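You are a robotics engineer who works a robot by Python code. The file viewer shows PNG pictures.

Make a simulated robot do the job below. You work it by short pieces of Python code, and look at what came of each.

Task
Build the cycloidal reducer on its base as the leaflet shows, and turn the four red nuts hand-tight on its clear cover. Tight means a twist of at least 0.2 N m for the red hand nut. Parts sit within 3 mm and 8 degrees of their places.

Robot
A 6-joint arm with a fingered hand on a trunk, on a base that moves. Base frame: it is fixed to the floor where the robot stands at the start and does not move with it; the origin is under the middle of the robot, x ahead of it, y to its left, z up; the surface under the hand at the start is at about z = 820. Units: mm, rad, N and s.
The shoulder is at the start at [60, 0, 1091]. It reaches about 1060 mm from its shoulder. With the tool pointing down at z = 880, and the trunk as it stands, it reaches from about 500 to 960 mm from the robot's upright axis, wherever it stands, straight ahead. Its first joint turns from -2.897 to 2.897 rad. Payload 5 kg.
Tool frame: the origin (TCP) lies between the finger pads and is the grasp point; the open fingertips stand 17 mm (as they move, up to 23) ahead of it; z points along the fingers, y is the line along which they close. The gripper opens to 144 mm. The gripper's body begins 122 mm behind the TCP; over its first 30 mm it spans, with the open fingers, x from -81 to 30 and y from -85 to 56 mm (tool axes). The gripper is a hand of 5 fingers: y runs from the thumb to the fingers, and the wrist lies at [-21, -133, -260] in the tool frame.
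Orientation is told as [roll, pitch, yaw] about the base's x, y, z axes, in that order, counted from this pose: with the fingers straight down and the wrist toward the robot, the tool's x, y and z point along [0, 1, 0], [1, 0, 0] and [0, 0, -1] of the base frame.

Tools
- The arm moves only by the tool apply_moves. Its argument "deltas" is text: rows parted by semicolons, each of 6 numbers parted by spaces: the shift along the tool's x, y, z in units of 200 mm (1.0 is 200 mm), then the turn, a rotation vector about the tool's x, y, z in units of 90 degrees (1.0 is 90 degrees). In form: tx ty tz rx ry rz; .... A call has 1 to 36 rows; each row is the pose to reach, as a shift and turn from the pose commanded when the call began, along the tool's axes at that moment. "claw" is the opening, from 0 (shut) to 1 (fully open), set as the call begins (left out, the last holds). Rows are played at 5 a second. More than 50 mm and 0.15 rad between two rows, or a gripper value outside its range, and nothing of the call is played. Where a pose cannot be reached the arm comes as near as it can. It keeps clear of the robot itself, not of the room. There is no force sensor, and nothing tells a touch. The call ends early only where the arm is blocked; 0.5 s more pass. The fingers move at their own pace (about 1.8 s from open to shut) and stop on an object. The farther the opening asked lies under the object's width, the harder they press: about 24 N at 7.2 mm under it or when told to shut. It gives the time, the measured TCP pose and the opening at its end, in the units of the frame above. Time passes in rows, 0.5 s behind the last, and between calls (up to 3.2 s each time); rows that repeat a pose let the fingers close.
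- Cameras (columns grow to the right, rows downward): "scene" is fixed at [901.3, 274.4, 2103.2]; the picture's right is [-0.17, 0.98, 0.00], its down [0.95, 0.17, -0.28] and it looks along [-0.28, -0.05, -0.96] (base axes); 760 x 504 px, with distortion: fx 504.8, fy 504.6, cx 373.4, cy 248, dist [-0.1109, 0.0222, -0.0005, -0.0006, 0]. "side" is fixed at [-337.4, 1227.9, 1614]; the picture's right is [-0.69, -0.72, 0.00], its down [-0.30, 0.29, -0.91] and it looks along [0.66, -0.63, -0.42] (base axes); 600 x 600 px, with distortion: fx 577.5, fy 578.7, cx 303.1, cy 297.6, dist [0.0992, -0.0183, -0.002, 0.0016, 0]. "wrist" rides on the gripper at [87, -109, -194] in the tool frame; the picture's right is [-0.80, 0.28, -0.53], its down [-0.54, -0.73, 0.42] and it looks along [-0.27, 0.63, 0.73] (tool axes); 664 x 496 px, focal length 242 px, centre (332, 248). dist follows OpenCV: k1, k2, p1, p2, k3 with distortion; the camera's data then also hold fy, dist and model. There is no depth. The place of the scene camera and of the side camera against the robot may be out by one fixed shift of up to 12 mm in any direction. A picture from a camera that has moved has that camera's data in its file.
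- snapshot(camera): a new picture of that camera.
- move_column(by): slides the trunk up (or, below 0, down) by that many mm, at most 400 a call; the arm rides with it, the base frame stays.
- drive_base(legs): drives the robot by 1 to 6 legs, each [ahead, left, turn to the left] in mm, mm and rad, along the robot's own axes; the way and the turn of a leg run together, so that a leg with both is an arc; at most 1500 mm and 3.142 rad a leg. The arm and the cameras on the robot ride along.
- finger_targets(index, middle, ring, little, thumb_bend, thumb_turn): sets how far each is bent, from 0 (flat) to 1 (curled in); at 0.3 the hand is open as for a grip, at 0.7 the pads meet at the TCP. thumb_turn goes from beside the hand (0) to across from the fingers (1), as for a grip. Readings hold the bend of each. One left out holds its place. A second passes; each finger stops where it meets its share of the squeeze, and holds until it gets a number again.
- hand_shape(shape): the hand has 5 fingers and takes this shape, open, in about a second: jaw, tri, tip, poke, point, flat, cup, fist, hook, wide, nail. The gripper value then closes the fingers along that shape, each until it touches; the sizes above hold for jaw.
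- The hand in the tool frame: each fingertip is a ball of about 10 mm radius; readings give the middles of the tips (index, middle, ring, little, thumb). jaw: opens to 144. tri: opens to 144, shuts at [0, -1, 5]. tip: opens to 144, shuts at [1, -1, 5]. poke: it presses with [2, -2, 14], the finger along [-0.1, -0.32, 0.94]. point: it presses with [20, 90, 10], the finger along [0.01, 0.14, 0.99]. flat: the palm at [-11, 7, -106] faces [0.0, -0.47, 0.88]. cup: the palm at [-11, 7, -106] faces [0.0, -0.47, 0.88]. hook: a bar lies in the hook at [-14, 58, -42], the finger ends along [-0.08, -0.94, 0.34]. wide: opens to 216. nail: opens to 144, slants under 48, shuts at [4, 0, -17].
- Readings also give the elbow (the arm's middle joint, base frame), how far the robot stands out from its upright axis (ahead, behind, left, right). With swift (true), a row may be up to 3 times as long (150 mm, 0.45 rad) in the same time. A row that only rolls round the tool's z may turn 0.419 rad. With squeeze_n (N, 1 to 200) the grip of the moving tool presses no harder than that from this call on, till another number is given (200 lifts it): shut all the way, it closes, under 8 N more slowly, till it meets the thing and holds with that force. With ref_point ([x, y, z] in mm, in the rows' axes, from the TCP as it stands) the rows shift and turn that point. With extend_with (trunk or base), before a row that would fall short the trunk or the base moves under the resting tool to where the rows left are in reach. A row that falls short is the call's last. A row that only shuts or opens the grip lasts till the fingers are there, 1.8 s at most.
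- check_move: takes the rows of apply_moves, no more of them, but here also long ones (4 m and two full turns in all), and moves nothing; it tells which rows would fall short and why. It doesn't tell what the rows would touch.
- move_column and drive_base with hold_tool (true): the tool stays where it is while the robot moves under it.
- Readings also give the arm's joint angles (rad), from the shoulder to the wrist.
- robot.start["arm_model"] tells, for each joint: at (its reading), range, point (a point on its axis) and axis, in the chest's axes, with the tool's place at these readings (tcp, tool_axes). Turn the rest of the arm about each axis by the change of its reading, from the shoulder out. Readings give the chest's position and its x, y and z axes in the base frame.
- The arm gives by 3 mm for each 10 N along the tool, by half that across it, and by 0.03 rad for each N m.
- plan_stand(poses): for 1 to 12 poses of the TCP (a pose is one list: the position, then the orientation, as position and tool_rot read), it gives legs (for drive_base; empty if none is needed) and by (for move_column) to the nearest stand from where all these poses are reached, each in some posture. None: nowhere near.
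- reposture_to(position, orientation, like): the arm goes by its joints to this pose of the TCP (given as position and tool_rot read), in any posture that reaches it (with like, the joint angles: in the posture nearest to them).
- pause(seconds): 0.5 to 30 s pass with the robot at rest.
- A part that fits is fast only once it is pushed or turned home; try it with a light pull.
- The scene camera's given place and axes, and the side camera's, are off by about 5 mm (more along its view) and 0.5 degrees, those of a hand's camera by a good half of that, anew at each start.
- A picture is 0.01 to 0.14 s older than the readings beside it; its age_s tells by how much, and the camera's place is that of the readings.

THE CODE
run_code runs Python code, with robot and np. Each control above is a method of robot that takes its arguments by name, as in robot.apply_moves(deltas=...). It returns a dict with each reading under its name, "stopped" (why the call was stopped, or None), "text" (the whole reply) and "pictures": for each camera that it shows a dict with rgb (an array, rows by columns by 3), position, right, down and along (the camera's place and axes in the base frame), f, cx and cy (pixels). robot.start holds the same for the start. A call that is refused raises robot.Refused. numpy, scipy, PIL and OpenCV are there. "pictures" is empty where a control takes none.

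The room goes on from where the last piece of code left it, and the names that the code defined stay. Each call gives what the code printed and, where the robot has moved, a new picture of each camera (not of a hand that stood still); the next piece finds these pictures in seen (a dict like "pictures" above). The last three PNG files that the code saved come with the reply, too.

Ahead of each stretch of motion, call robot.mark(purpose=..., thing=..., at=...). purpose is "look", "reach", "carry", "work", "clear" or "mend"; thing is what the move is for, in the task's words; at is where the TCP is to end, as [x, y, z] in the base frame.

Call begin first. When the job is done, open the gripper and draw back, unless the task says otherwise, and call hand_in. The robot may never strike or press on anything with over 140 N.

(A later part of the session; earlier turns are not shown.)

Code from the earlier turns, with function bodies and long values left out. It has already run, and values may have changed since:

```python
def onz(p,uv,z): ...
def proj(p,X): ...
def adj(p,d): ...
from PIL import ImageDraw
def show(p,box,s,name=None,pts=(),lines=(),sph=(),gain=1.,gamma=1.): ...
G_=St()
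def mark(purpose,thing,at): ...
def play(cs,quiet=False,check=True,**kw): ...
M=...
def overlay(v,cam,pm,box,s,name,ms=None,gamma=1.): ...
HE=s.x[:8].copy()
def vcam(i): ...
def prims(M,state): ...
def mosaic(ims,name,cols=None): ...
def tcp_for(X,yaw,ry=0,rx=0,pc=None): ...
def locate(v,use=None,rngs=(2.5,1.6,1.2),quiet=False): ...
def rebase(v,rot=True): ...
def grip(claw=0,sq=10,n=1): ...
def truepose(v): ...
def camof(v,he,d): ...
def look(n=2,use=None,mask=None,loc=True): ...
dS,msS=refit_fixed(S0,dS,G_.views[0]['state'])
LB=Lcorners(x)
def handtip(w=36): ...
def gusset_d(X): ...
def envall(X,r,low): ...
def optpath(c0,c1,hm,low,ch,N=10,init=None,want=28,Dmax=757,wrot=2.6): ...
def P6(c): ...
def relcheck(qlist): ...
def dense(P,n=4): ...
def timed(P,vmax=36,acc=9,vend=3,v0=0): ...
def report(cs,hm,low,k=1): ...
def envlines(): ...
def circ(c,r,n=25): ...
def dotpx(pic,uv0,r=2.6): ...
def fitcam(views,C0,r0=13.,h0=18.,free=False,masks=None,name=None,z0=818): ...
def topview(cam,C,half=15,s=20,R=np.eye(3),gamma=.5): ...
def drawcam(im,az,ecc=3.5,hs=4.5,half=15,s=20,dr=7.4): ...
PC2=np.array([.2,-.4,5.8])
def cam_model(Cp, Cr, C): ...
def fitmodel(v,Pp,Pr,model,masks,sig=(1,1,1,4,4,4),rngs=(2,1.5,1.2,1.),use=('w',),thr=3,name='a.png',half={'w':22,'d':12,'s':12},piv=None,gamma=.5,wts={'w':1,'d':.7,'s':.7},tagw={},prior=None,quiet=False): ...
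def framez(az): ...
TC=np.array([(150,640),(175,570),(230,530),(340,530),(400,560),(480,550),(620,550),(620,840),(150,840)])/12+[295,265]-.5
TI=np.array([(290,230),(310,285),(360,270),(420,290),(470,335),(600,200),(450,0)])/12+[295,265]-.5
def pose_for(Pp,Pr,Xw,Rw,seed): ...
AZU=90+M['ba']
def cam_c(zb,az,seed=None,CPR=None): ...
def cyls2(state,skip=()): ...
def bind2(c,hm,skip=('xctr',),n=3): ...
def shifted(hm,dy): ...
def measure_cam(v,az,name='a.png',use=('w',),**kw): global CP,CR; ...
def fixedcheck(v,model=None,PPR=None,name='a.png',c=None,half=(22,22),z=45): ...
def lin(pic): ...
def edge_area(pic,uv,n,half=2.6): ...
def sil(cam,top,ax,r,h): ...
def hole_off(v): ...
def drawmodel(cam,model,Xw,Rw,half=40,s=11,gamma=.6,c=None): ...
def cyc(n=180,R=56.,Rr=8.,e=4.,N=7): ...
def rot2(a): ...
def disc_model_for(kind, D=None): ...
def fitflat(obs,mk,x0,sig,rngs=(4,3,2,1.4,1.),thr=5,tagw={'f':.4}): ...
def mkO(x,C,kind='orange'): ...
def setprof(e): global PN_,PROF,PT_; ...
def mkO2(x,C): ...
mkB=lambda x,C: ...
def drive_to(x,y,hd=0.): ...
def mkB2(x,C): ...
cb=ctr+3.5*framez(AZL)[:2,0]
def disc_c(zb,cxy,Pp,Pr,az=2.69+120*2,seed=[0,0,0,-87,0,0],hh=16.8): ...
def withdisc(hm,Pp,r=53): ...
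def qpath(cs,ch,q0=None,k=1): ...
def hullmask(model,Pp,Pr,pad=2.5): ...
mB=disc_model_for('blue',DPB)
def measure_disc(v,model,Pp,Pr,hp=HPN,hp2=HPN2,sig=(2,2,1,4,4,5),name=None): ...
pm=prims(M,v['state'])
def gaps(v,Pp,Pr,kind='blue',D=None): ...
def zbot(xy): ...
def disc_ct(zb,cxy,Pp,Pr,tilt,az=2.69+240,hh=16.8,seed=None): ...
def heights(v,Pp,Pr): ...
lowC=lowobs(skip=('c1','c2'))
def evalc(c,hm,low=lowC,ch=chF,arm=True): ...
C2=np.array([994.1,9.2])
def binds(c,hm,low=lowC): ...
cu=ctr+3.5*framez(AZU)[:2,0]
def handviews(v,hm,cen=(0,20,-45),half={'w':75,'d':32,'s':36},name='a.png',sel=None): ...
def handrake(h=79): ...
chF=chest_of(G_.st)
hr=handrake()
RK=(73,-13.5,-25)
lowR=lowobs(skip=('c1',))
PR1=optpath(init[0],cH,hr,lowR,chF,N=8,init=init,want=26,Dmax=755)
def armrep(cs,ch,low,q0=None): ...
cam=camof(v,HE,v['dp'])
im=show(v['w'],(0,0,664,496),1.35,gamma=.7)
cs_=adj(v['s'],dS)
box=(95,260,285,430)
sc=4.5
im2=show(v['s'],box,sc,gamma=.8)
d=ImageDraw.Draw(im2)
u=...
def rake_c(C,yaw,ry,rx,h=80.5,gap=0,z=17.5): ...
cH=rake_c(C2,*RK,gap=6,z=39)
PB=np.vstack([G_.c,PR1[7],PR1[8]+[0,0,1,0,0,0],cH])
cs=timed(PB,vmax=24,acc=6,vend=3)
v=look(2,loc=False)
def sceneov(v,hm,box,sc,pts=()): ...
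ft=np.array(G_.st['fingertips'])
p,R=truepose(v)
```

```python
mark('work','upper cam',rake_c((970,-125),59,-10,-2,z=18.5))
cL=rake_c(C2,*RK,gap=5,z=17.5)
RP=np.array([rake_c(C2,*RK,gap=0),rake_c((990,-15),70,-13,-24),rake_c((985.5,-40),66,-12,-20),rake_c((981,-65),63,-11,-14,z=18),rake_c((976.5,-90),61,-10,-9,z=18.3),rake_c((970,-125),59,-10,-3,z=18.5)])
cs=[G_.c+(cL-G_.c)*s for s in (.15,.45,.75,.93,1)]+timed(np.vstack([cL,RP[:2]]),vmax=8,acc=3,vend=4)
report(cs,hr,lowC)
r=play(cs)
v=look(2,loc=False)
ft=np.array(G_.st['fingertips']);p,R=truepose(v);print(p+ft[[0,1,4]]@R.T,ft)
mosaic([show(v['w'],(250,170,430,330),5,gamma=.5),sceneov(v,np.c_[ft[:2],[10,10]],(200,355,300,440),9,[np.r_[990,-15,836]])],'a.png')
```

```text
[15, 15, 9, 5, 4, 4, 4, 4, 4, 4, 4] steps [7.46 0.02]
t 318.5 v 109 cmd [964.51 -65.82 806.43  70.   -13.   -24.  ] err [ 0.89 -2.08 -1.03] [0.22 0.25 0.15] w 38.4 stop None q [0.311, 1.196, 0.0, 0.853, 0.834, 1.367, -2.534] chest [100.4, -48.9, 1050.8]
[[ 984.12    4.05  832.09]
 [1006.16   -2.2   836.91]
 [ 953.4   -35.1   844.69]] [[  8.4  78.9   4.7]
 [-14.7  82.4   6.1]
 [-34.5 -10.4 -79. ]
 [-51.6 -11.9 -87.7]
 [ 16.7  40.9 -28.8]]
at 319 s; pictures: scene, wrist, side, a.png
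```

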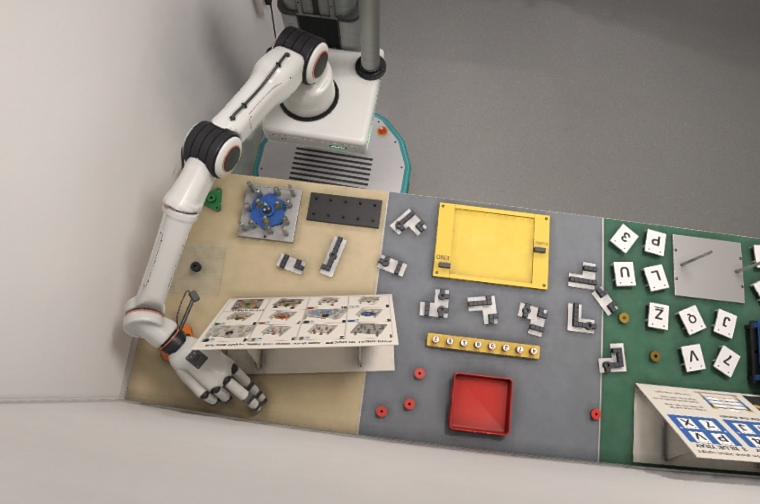

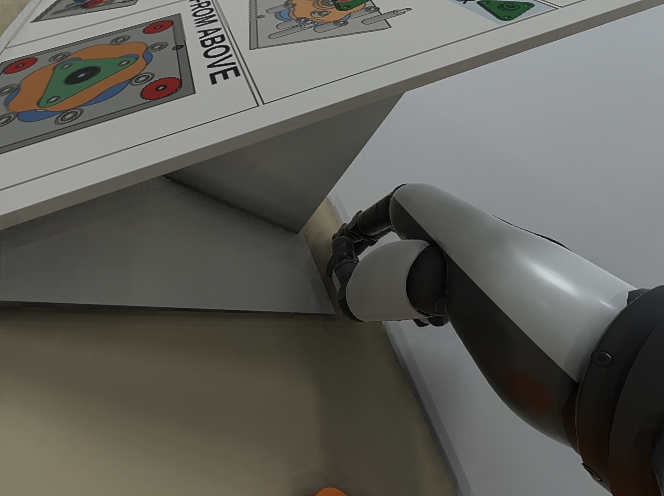

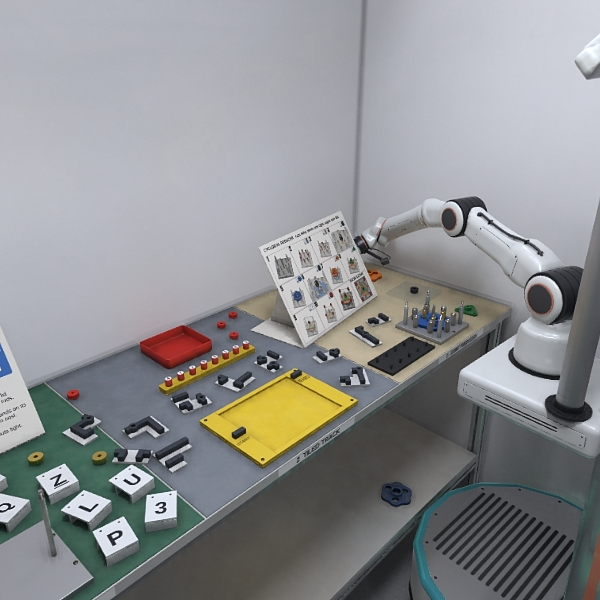

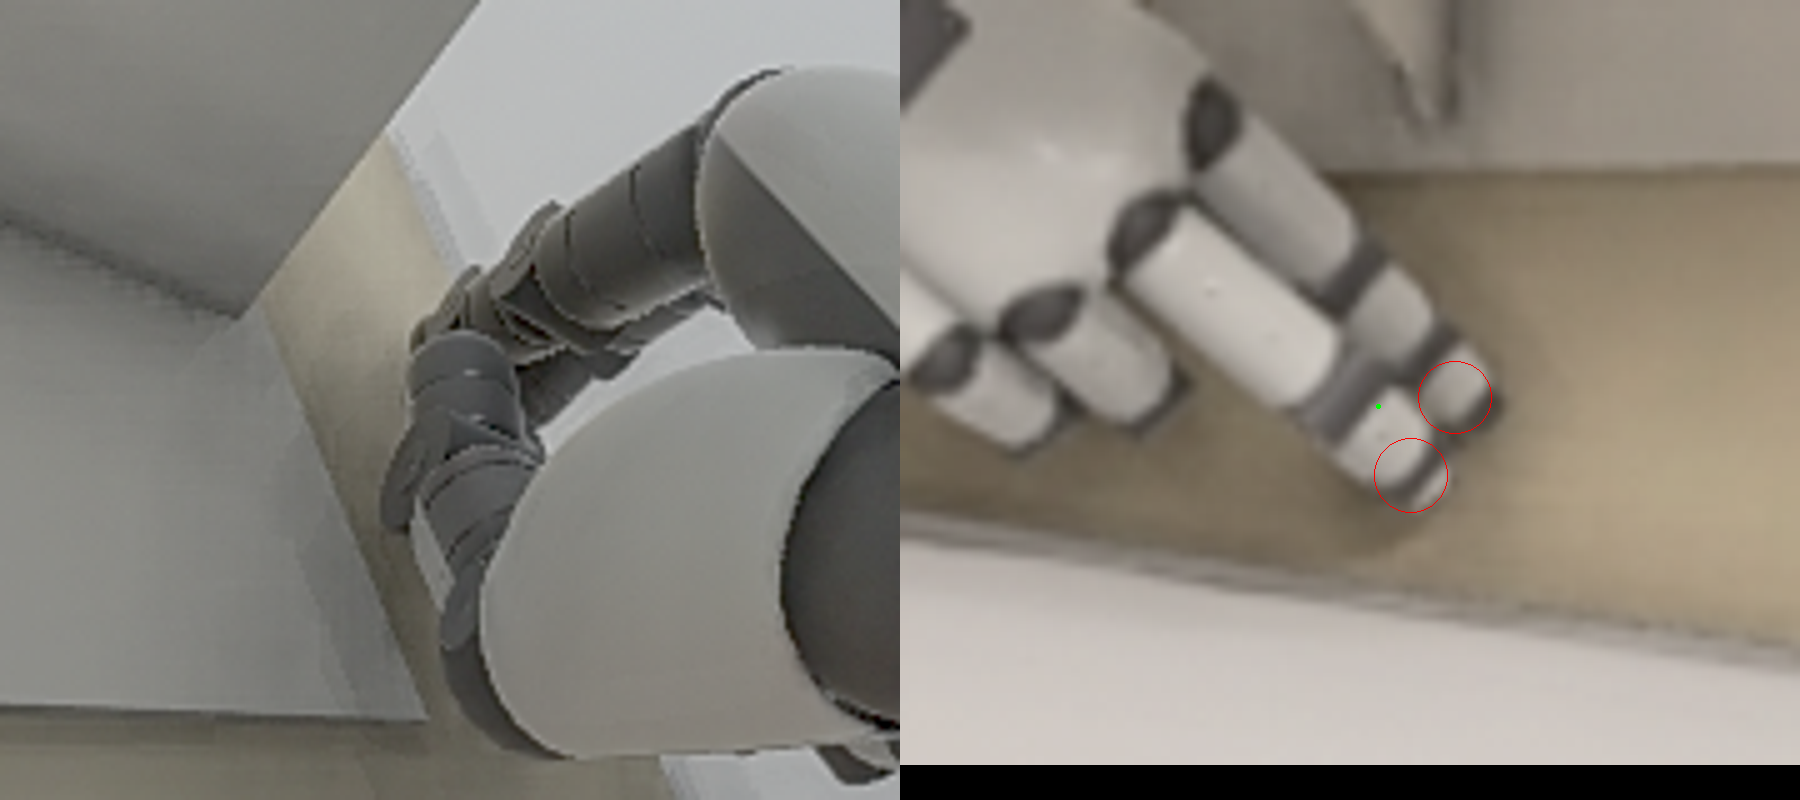

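```python
cs=timed(RP[1:],vmax=12,acc=3,vend=3);report(cs,hr,lowC);Q=armrep(cs,chF,lowC)
d=np.array([np.cos(np.radians(62)),np.sin(np.radians(62))])
cU=RP[-1]+np.r_[d*4,3,0,0,0];cU2=RP[-1]+np.r_[d*10,16,0,0,0];cU3=RP[-1]+np.r_[d*16,30,0,0,0]
r=play(cs+[RP[-1],cU,cU2,cU3])
v=look(2,loc=False)
ft=np.array(G_.st['fingertips']);p,R=truepose(v);print(p+ft[[0,1,4]]@R.T)
mosaic([show(v['w'],(250,170,430,330),5,gamma=.5),sceneov(v,np.c_[ft[:2],[10,10]],(150,340,250,425),9,[np.r_[970,-125,836]])],'a.png')
```

```text
[4, 4, 4, 4, 4, 5, 5, 5, 6, 6, 6, 5, 5, 5] steps [11.72  0.05]
arm [47, 45, 44, 42, 41, 41, 40, 37, 34, 32, 30, 29, 28, 27]
max dq [0.   0.03 0.   0.03 0.05 0.03 0.06] min [ 0.31  1.02  0.    0.86  0.45  1.2  -2.53] max [ 0.34  1.19  0.    0.97  0.84  1.35 -2.12]
t 322.6 v 110 cmd [ 940.17 -160.67  866.64   59.    -10.     -3.  ] err [-0.67 -1.63  0.26] [ 0.04 -0.12  0.3 ] w 38.4 stop None q [0.325, 0.99, 0.0, 0.899, 0.419, 1.236, -2.077] chest [100.3, -48.9, 1050.8]
[[ 973.78  -91.43  865.19]
 [ 995.25 -100.3   868.03]
 [ 941.46 -118.33  894.64]]
at 323 s; pictures: scene, wrist, side, a.png
```

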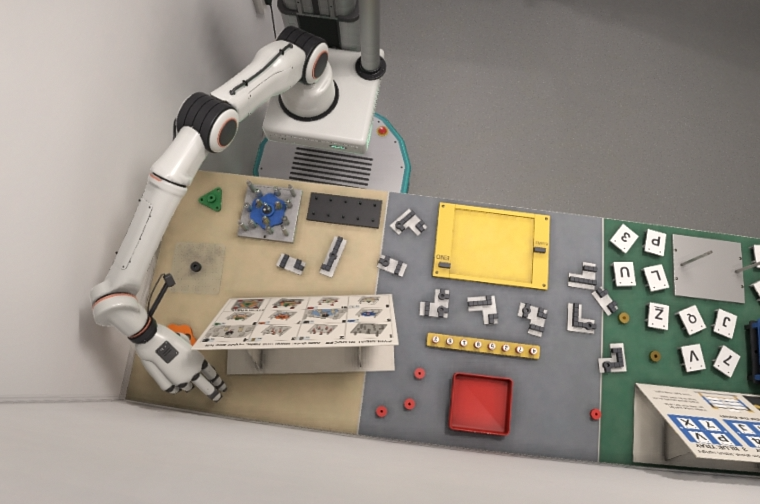

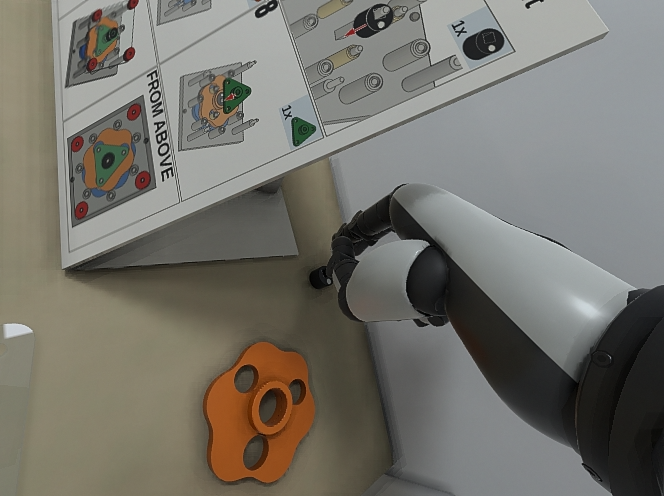

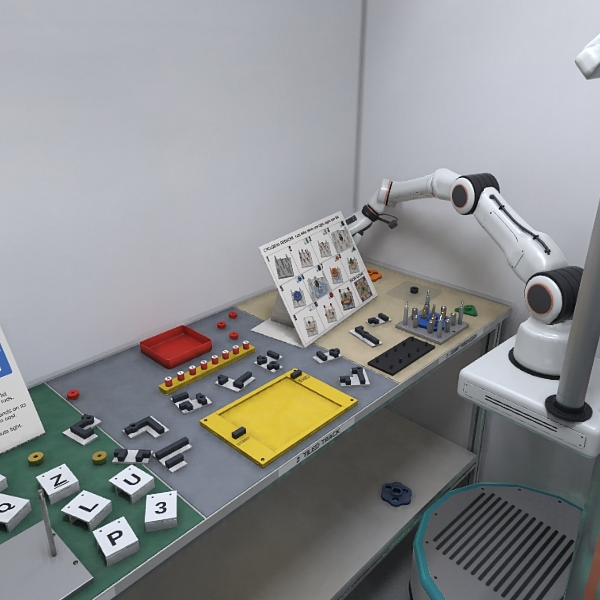

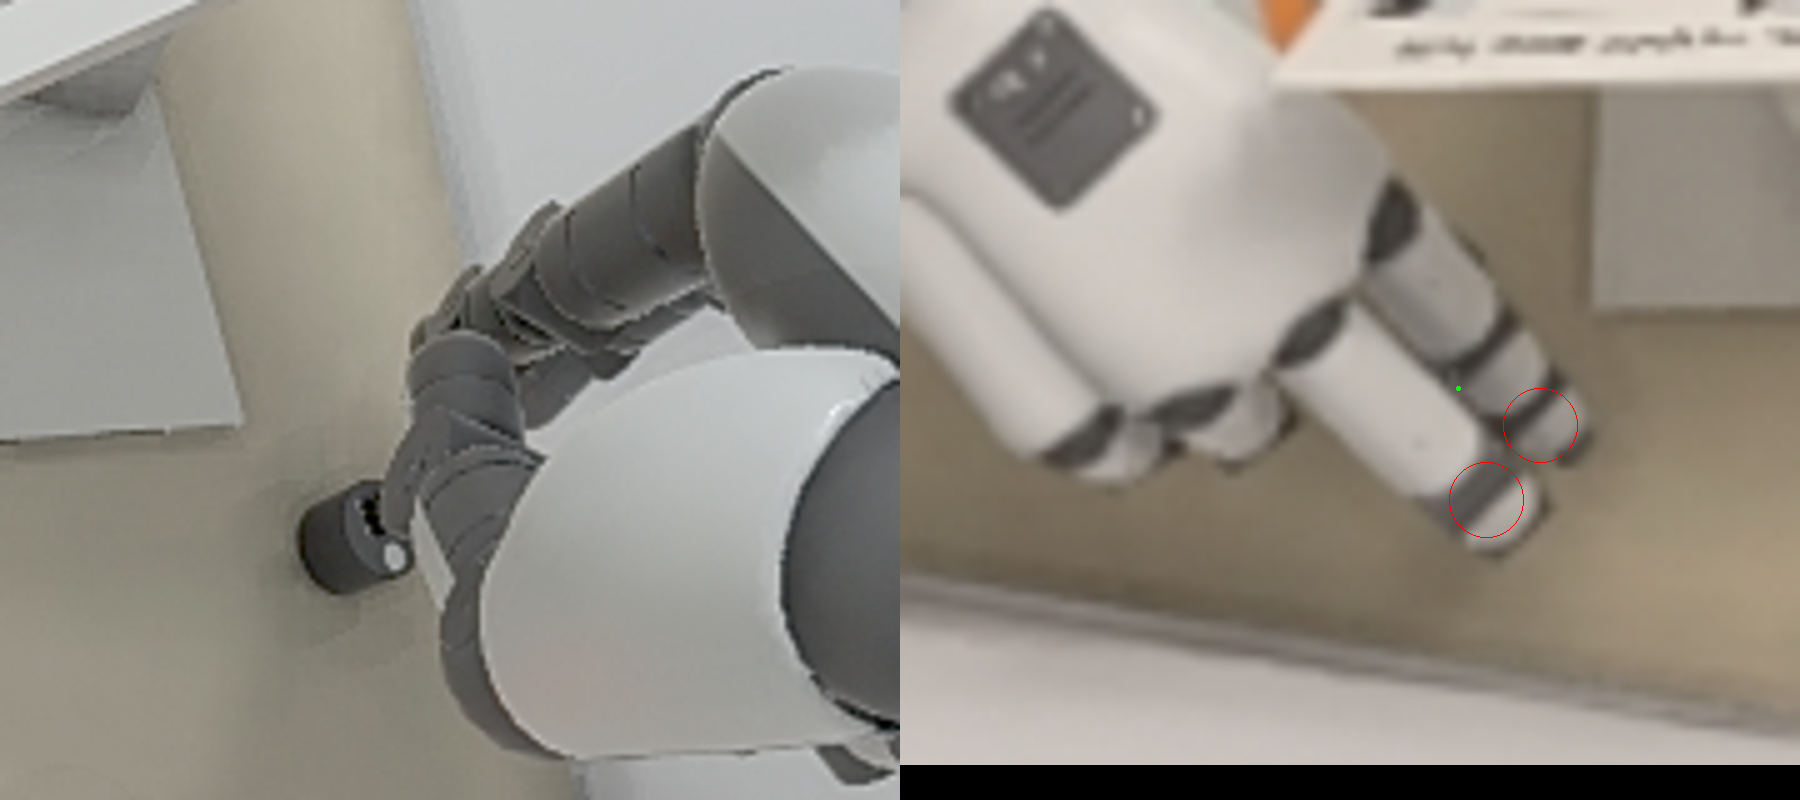

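```python
TH=[[327,240],[325,266],[328,278],[336,281],[342,330],[400,330],[400,200]]
x,ims=fitcam([v],[970,-127],r0=12.15,masks={v['i']:[TH]})
cam=vcam(v['i']);C2n=x[:2]
dot=onz(cam,[250+394/5-.5,170+556/5-.5],836);print(dot,np.degrees(np.arctan2(dot[1]-x[1],dot[0]-x[0])),np.linalg.norm(dot[:2]-x[:2]))
mosaic(ims+[topview(cam,np.r_[C2n,836])],'a.png')
```

```text
cam [ 968.38 -129.48   12.14   18.  ] 0.28
[ 970.91 -136.19  836.  ] -69.34603539440657 7.171252365876767
at 323 s; pictures: a.png
```

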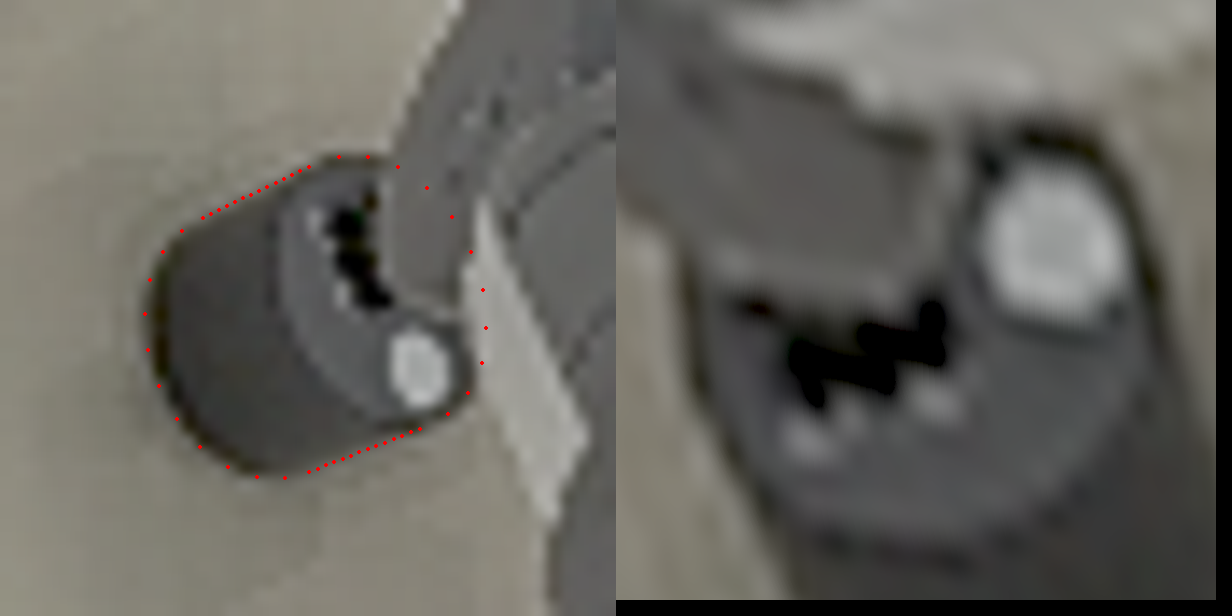

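```python
ht=handtip(44);dz_=-69.3
for yaw in (47,51,55,59):
    for ry in (-6,-9,-12,-15,-18):
        c=tcp_for(np.r_[C2n,833.3],yaw,ry,-2.5,PC2);e,D,ea=evalc(c,ht,ch=chF)
        py=yaw+AZU-dz_-360;cp=tcp_for(np.r_[cu,M['bz']+30+15],py,ry,-2.5,PC2)
        print(yaw,ry,e.round(),round(D),round(ea),'place',round(py),bind2(cp,handtip(28),n=2))
```

```text
47 -6 [37.  4. 70. 89. 32.  2.] 730 77 place -151 [('pin0', 1.9, 13), ('outS0', 2.7, 13)]
47 -9 [31.  7. 80. 83. 32.  2.] 718 73 place -151 [('pin0', 1.8, 13), ('outS0', 2.6, 13)]
47 -12 [26. 10. 90. 77. 33.  2.] 706 71 place -151 [('pin0', 1.7, 13), ('outS0', 2.5, 13)]
47 -15 [ 18.  13. 100.  71.  33.   2.] 694 69 place -151 [('pin0', 1.6, 13), ('outS0', 2.4, 13)]
47 -18 [ 10.  16. 110.  65.  33.   3.] 682 69 place -151 [('pin0', 1.5, 13), ('outS0', 2.3, 13)]
51 -6 [43.  4. 62. 87. 31.  2.] 739 75 place -147 [('pin0', 3.6, 13), ('outS0', 4.0, 13)]
51 -9 [35.  7. 72. 81. 31.  2.] 726 76 place -147 [('pin0', 3.5, 13), ('outS0', 3.9, 13)]
51 -12 [29. 10. 81. 76. 31.  2.] 714 74 place -147 [('pin0', 3.4, 13), ('outS0', 3.8, 13)]
51 -15 [22. 13. 90. 70. 32.  2.] 701 72 place -147 [('pin0', 3.3, 13), ('outS0', 3.7, 13)]
51 -18 [16. 16. 99. 64. 32.  3.] 689 72 place -147 [('pin0', 3.2, 13), ('outS0', 3.6, 13)]
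55 -6 [46.  4. 55. 84. 31.  2.] 748 68 place -143 [('pin2', 3.1, 0), ('outS2', 4.0, 0)]
55 -9 [39.  7. 64. 79. 31.  2.] 735 76 place -143 [('pin2', 3.2, 0), ('outS2', 4.0, 0)]
55 -12 [32. 10. 73. 73. 31.  2.] 722 77 place -143 [('pin2', 3.2, 0), ('outS2', 4.0, 0)]
55 -15 [25. 13. 81. 68. 30.  2.] 709 76 place -143 [('pin2', 3.2, 1), ('outS2', 4.0, 0)]
55 -18 [19. 16. 90. 62. 30.  3.] 696 75 place -143 [('pin2', 2.9, 1), ('outS2', 4.0, 0)]
59 -6 [50.  4. 49. 81. 30.  2.] 758 62 place -139 [('pin2', 1.6, 0), ('outS2', 2.9, 0)]
59 -9 [42.  7. 57. 76. 30.  2.] 744 70 place -139 [('pin2', 1.6, 0), ('outS2', 2.9, 0)]
59 -12 [35. 10. 65. 70. 30.  2.] 731 77 place -139 [('pin2', 1.6, 0), ('outS2', 2.8, 0)]
59 -15 [29. 14. 73. 65. 30.  2.] 718 79 place -139 [('pin2', 1.6, 0), ('outS2', 2.8, 0)]
59 -18 [22. 17. 80. 60. 30.  3.] 704 78 place -139 [('pin2', 1.6, 0), ('outS2', 2.8, 0)]
at 323 s; pictures: none, as the robot has not moved
```

```python
cg=tcp_for(np.r_[C2n,833.5],53,-16,-2.5,PC2);mark('reach','upper cam',cg)
chv=cg+[0,0,29,0,0,0];c0=G_.c.copy();print(cg,c0)
cs=[c0+(chv-c0)*s for s in (.02,.06,.13,.23,.36,.52,.68,.82,.93,1)]
report(cs,ht,lowC);report(cs[:6],hr,lowC)
r=play(cs,claw=46/144,squeeze_n=12);print(r['shape'],r['fingertips'],r['bend'])
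v=look(2,loc=False)
show(v['w'],(250,220,430,380),5,gamma=.5).save('a.png')
```

```text
[ 967.35 -128.51  839.14   53.    -16.     -2.5 ] [ 940.17 -160.67  866.64   59.    -10.     -3.  ]
[10, 11, 12, 15, 19, 24, 20, 15, 12, 10] steps [6.74 0.02]
[28, 30, 33, 31, 28, 25] steps [6.74 0.02]
t 325.0 v 111 cmd [ 967.35 -128.51  868.14   53.    -16.     -2.5 ] err [-1.35 -1.49 -0.44] [ 0.09 -0.2   0.17] w 47.2 stop None q [0.243, 0.909, 0.0, 1.049, 0.527, 0.932, -1.951] chest [100.3, -48.8, 1050.8]
tip [[-0.1, 32.8, 5.6], [-12.3, -6.1, -67.1], [-34.5, -10.4, -79.0], [-51.1, -11.6, -88.4], [-0.3, -32.7, 3.9]] [0.57, 0.93, 0.95, 0.96, 0.57, 1.0]
at 325 s; pictures: scene, wrist, side, a.png
```

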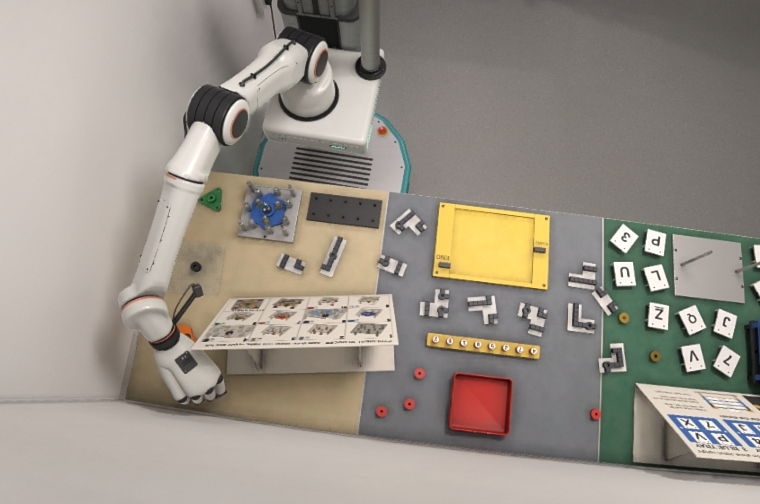

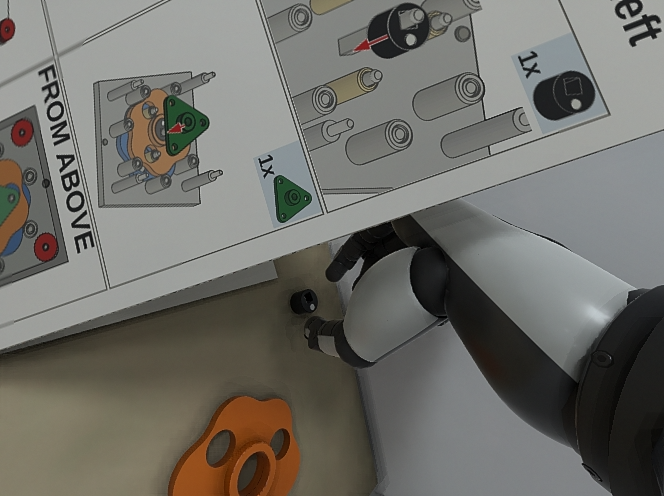

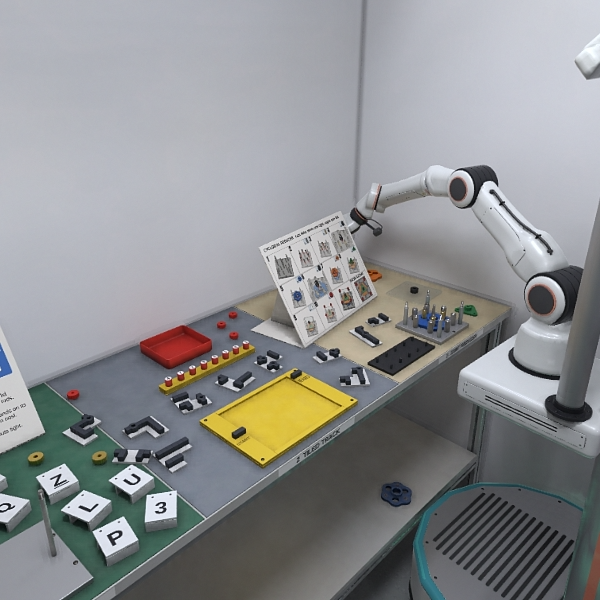

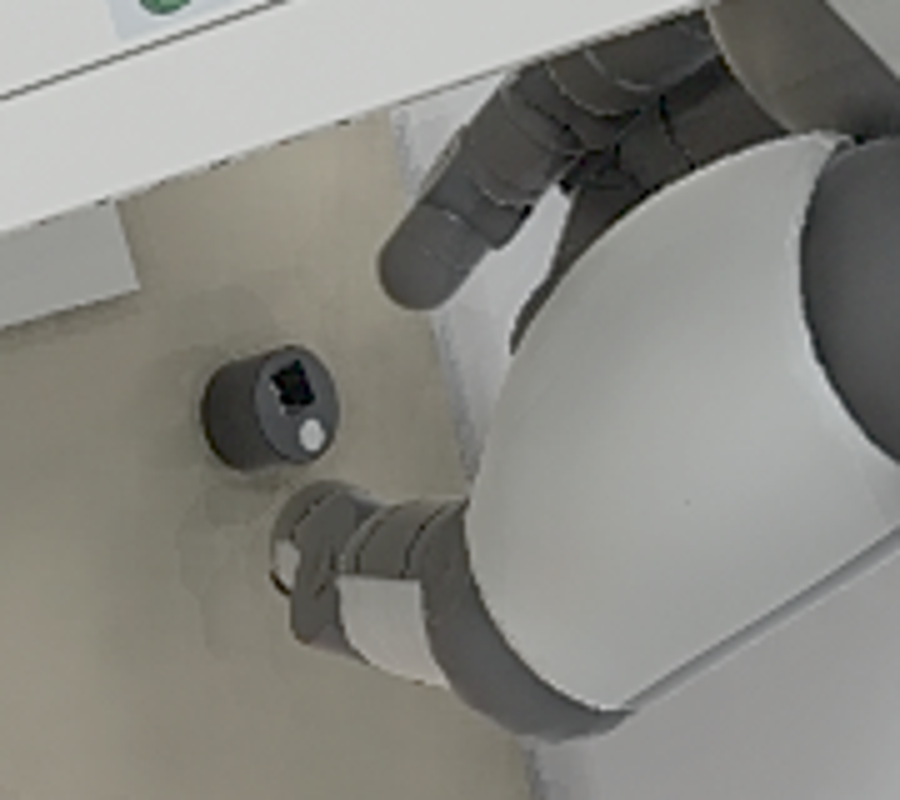

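```python
x,ims=fitcam([v],C2n,r0=12.15);cam=vcam(v['i']);C2n=x[:2]
dot=onz(cam,[250+312/5-.5,220+436/5-.5],836);print(np.degrees(np.arctan2(dot[1]-x[1],dot[0]-x[0])),np.linalg.norm(dot[:2]-x[:2]))
rebase(v,rot=False)
cg=tcp_for(np.r_[C2n,834.0],53,-16,-2.5,PC2);c0=G_.c.copy()
cs=[c0+(cg-c0)*s for s in (.12,.36,.62,.84,.96,1)];report(cs,ht,lowC)
r=play(cs)
v=look(2,loc=False);x,ims2=fitcam([v],C2n,r0=12.15)
p,R=truepose(v);ft=np.array(G_.st['fingertips']);print('cam in tool',R.T@(np.r_[x[:2],833.5]-p),ft[[0,4]],p+ft[[0,4]]@R.T)
mosaic(ims+ims2,'a.png')
```

```text
cam [ 968.32 -129.13   12.17   18.02] 0.68
-72.15128085835171 7.576693249248829
true-cmd [-1.03 -2.19 -0.95  0.2  -0.01 -0.15]
[12, 14, 13, 7, 4, 3] steps [7.2 0. ]
t 326.5 v 112 cmd [ 967.29 -128.16  839.64   53.    -16.     -2.5 ] err [-0.29  0.46  0.86] [ 0.16 -0.1   0.17] w 46.5 stop None q [0.239, 0.941, 0.0, 1.061, 0.571, 0.892, -1.981] chest [100.3, -48.7, 1050.8]
cam [ 968.7  -128.73   12.12   18.03] 0.55
cam in tool [ 0.28 -0.09  7.55] [[ -0.1  32.8   5.6]
 [  0.1 -35.1   4. ]] [[ 988.19 -102.39  837.04]
 [ 947.02 -156.38  835.28]]
at 327 s; pictures: scene, wrist, side, a.png
```

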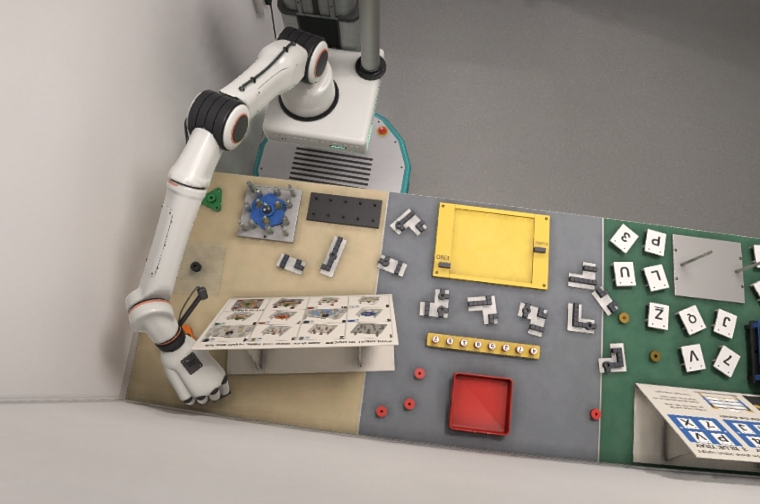

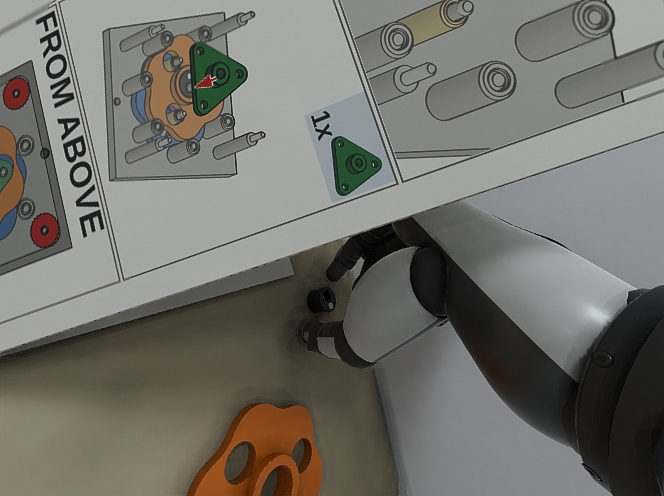

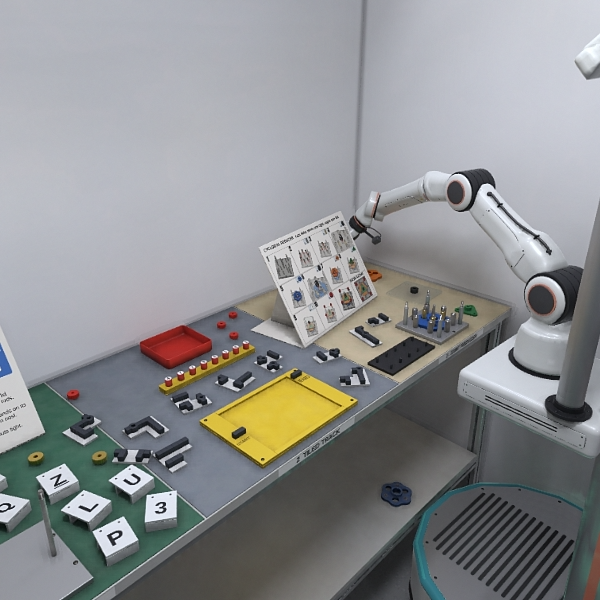

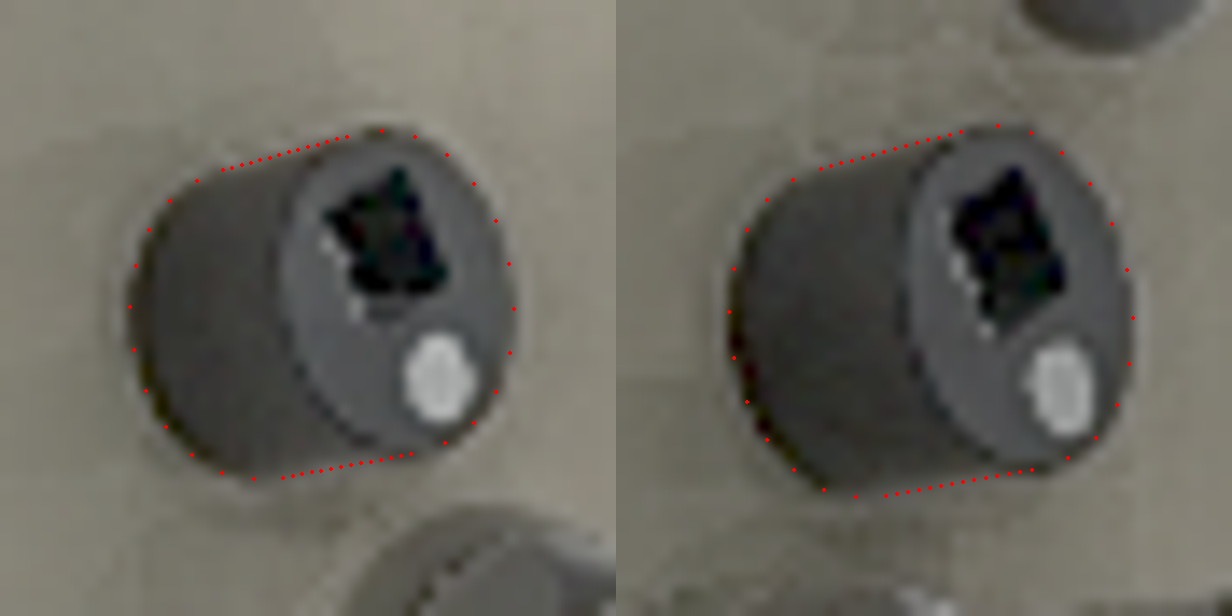

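```python
print(G_.views[83]['st']['position'],G_.views[83]['st']['fingertips'][0],G_.views[83]['st']['fingertips'][4],G_.views[84]['st']['fingertips'][0],G_.views[84]['st']['fingertips'][4])
c=G_.c.copy();c[5]=-.5;c[2]-=.6
r=play([c],check=False)
r=grip(0,8,3)
v=look(2,loc=False)
p,R=truepose(v);ft=np.array(G_.st['fingertips']);print(p+ft[[0,4]]@R.T)
CP=R.T@(np.r_[x[:2],836]-p);CR=R.T@framez(-71);print(CP)
CP,CR=fitmodel(v,CP,CR,cam_model,{'w':[TC,TI]},piv=[0,0,4],sig=(1.5,1.5,.5,2,2,5),half={'w':22});print(CP,p+R@CP,(R@CR).round(3))
```

```text
[977.3, -66.2, 838.2] [1.5, 16.3, 4.5] [-2.6, -25.2, 4.4] [1.2, 17.9, 6.4] [-1.0, -23.6, 4.4]
t 327.2 v 113 cmd [ 967.29 -128.16  839.04   53.    -16.     -0.5 ] err [0.81 0.46 1.86] [ 0.12 -0.15  0.23] w 46.5 stop None q [0.229, 0.949, 0.0, 1.033, 0.504, 0.901, -1.929] chest [100.4, -48.7, 1050.8]
t 329.5 v 113 cmd [ 967.29 -128.16  839.04   53.    -16.     -0.5 ] err [0.71 0.46 1.66] [ 0.22 -0.22  0.11] w 22.8 stop None q [0.229, 0.949, 0.0, 1.035, 0.504, 0.901, -1.929] chest [100.4, -48.7, 1050.8]
[1.3, 22.5, 4.8] [-0.3, -19.5, 3.3]
[[ 981.53 -109.87  835.58]
 [ 957.25 -144.18  836.88]]
[ 0.1  -0.28  4.38]
fit x [-0.2   1.15 -0.17  1.06  0.44  2.78] sd [0.21 0.28 0.46 0.96 0.74 1.51] n [59] cost 0.15
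[-0.13  0.89  4.21] [ 969.55 -127.9   836.24] [[ 0.28 -0.96 -0.01]
 [-0.96 -0.28  0.  ]
 [-0.    0.01 -1.  ]]
at 329 s; pictures: scene, wrist, side, a.png
```

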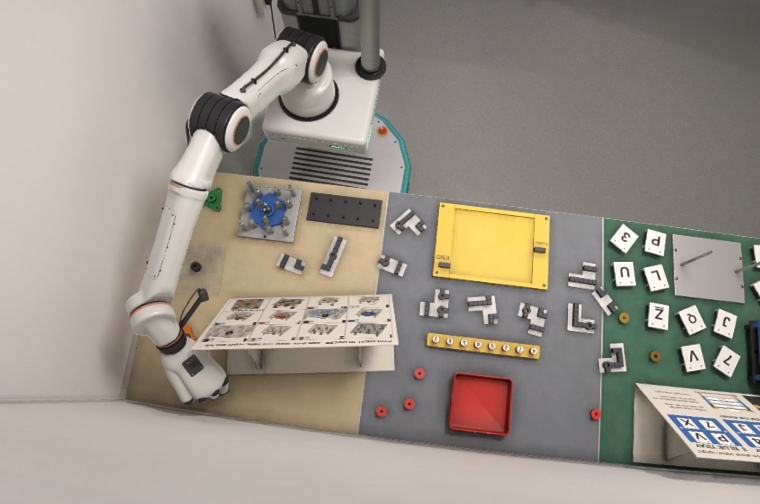

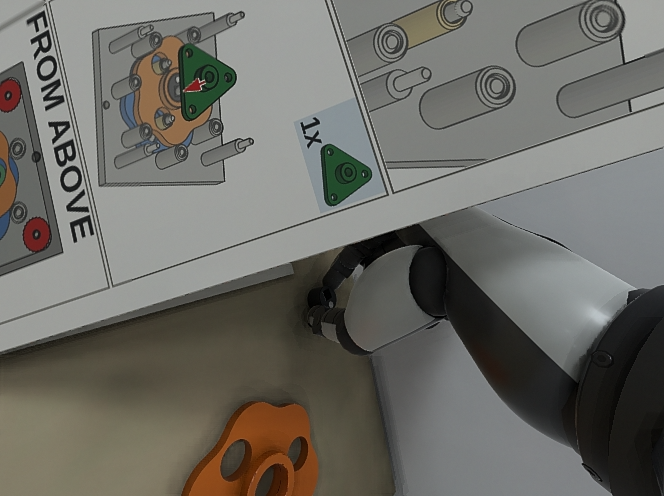

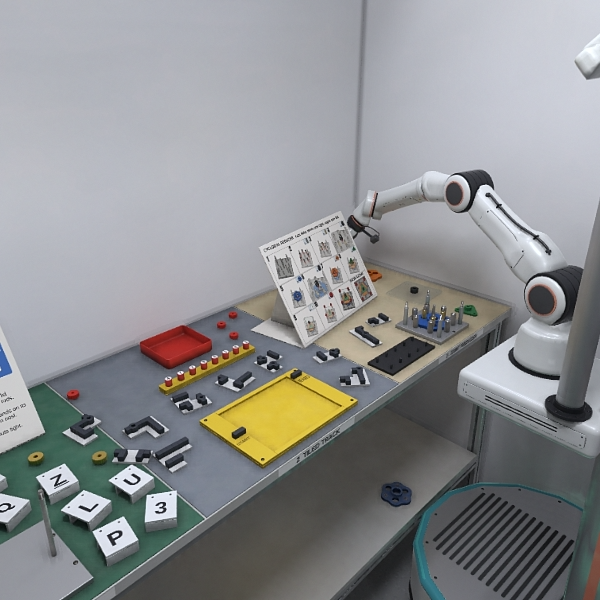

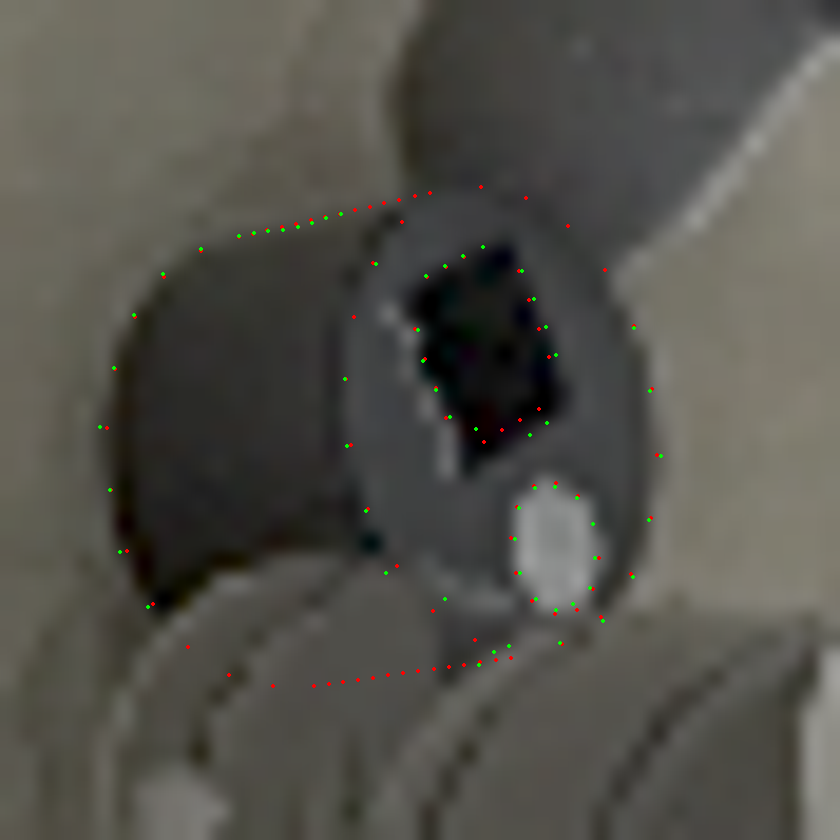

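```python
def withcam(hm): return np.vstack([hm,[*(CP+9*CR[:,2]),14]])
hc=withcam(handtip(22))
cLift=G_.c+[0,0,14,0,0,0]
cOut=np.array([700,-165,965,-5,-10,0.])
init=np.array([cLift,[945,-165,880,45,-12,-2],[890,-195,910,32,-7,-2],[800,-195,940,15,-5,-1],cOut])
PO=optpath(cLift,cOut,hc,lowC,chF,N=7,init=init,want=28,Dmax=755)
hov=cam_c(76,AZU,seed=[0,0,0,-141,-16,0]);print(hov)
```

```text
[ 967.3 -128.2  853.    53.   -16.    -0.5] [15. 12. 96. 69. 49.  8.] 706
[ 952.2 -142.2  864.6   46.2   -7.2   -4.5] [29. 24. 57. 89. 34. 20.] 710
[ 930.7 -155.5  878.9   38.3   -1.2   -6.1] [ 35.  46.  36. 102.  28.  34.] 695
[ 903.1 -168.2  892.8   30.     2.4   -6.3] [ 35.  76.  28. 110.  36.  48.] 667
[ 870.4 -178.2  906.7   22.     4.    -5.7] [ 33. 114.  33. 115.  45.  62.] 629
[ 832.5 -182.1  920.8   14.5    3.1   -4.6] [ 28. 157.  54. 113.  64.  76.] 584
[ 790.5 -179.7  935.4    7.7   -0.1   -3.3] [ 34. 200.  91. 111.  93.  91.] 535
[ 745.8 -173.3  950.1    1.3   -4.7   -1.7] [ 53. 244. 117. 115. 109. 105.] 489
[ 700. -165.  965.   -5.  -10.    0.] [ 89. 285. 134. 130. 110. 120.] 453
[ 509.63  -82.43  926.15 -140.16  -16.44   -1.04]
at 329 s; pictures: none, as the robot has not moved
```

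```python
mark('carry','upper cam',cam_c(30,AZU,seed=hov))
c0=G_.c.copy()
r=play([c0+[0,0,dz,0,0,0] for dz in (2,6,11,14)],check=False);print(r['fingertips'][0],r['fingertips'][4])
v=look(2,loc=False)
CP,CR=fitmodel(v,CP,CR,cam_model,{'w':[TC,TI]},piv=[0,0,4],sig=(1.5,1.5,1,3,3,5),half={'w':22});print(CP)
hov=cam_c(70,AZU,seed=hov)
PT=np.vstack([G_.c,PO[1:],[630,-135,968,-50,-13,0],[565,-105,962,-98,-15,0],[522,-87,948,-130,-16,-.7],hov+[1,0,12,1,0,0],hov])
cs=timed(PT,vmax=36,acc=7,vend=3);print(len(cs));report(cs,hc,lowC);Q=armrep(cs,chF,lowC)
print([bind2(c,hc,n=1)[0][1] for c in cs[-10:]])
```

```text
t 330.8 v 114 cmd [ 967.29 -128.16  853.04   53.    -16.     -0.5 ] err [ 1.21 -0.24  0.56] [ 0.28 -0.12  0.11] w 23.0 stop None q [0.229, 0.934, 0.0, 1.03, 0.485, 0.918, -1.915] chest [100.4, -48.7, 1050.8]
[0.2, 21.7, 5.7] [-0.3, -19.5, 3.3]
fit x [ 0.13 -0.08 -0.29 -0.18  0.09  0.41] sd [0.32 0.43 0.75 1.03 0.79 1.52] n [58] cost 0.1
[-0.01  0.8   3.92]
36
[8, 10, 14, 19, 28, 29, 27, 32, 27, 31, 39, 59, 86, 95, 85, 78, 73, 70, 68, 63, 57, 52, 47, 44, 42, 42, 42, 40, 38, 34, 30, 26, 21, 13, 4, 0] steps [36.    0.12]
arm [75, 81, 84, 69, 55, 45, 42, 46, 63, 91, 124, 158, 192, 220, 242, 260, 268, 269, 270, 271, 273, 275, 275, 267, 259, 253, 247, 242, 238, 235, 232, 231, 230, 227, 223, 221]
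max dq [0.06 0.13 0.   0.17 0.42 0.13 0.45] min [-0.15 -0.05  0.    0.99 -1.15  0.41 -1.9 ] max [0.38 0.95 0.   2.15 0.67 2.05 1.77]
[46.4, 49.4, 53.1, 53.0, 50.5, 48.5, 46.4, 40.6, 32.5, 29.1]
at 331 s; pictures: scene, wrist, side, a.png
```

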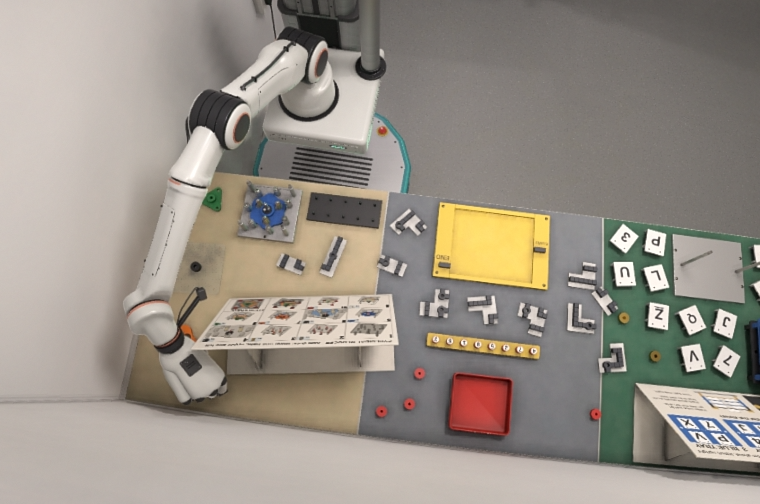

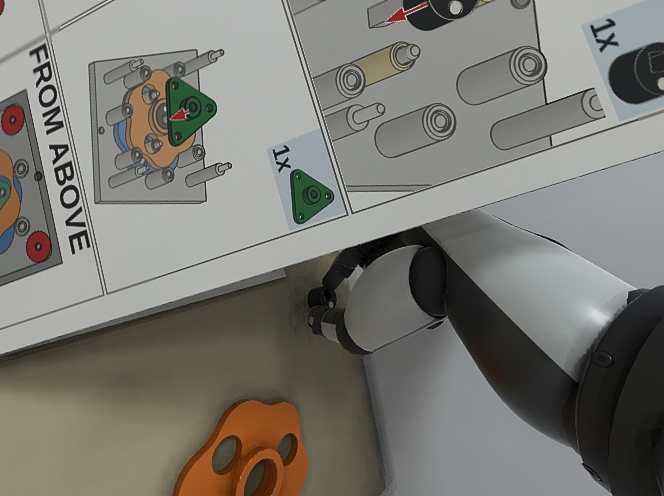

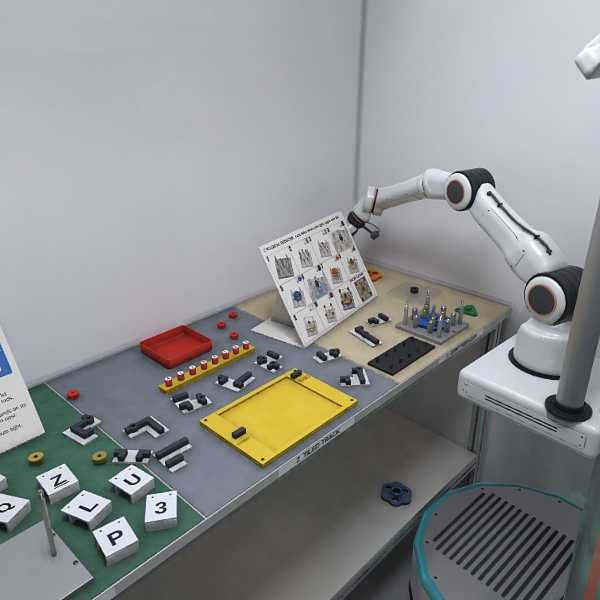

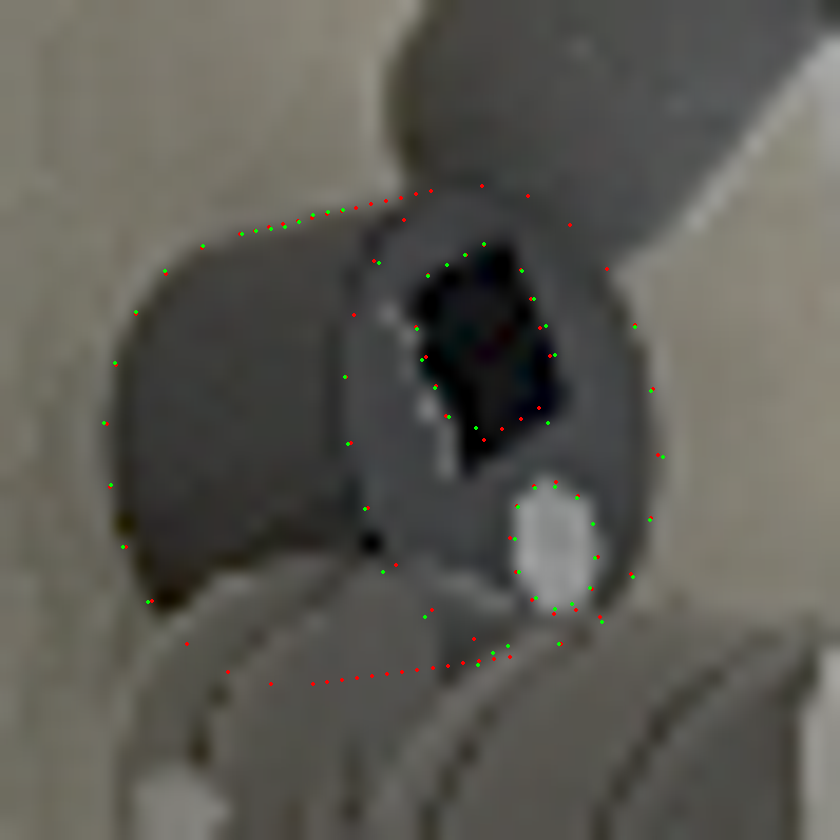

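```python
r=play(cs);print(r['fingertips'][0],r['fingertips'][4])
v=look(2,loc=False)
HPT=np.array([[304,318],[312,305],[330,305],[322,288],[326,270],[342,238],[385,183],[400,170],[470,193],[664,278],[664,496],[600,496],[420,345],[370,362],[330,350],[308,335]])
v['mask']=[HPT,hullmask(cam_model,CP,CR),hullmask(mB,*(lambda p,R:(R.T@(np.r_[cb,M['bz']+16.8]-p),R.T@framez(2.69)))(*truepose(v)),pad=-6)]
locate(v)
o=measure_cam(v,AZU,half={'w':22,'d':12,'s':12})
pm=prims(M,v['state']);overlay(v,camof(v,HE,v['dp']),pm,(185,205,385,420),4.5,None,gamma=.7).save('b.png')
```

```text
would fall short: row 31, 32, 33, 34, 35, 36 (row 31: joint 3 at its end (1 is at the shoulder); short by 8.0 mm and 4.276 rad; another posture of the arm reaches the last pose; with extend_with the robot looks for a place from which the rows are in reach)
fingertips at the last pose, as now bent (base frame): [[492.0, -95.0, 916.0], [520.0, -89.0, 1003.0], [511.0, -72.0, 1019.0], [502.0, -60.0, 1031.0], [524.0, -69.0, 916.0]]
Traceback (most recent call last):
  File "code199", line 1, in <module>
    r=play(cs);print(r['fingertips'][0],r['fingertips'][4])
  File "code17", line 12, in play
    if 'every row is in reach' not in t: print(t);raise RuntimeError('not in reach; nothing moved')
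                                                  ^^^^^^^^^^^^^^^^^^^^^^^^^^^^^^^^^^^^^^^^^^^^^^^^^
RuntimeError: not in reach; nothing moved
at 331 s; pictures: scene, wrist, side
```

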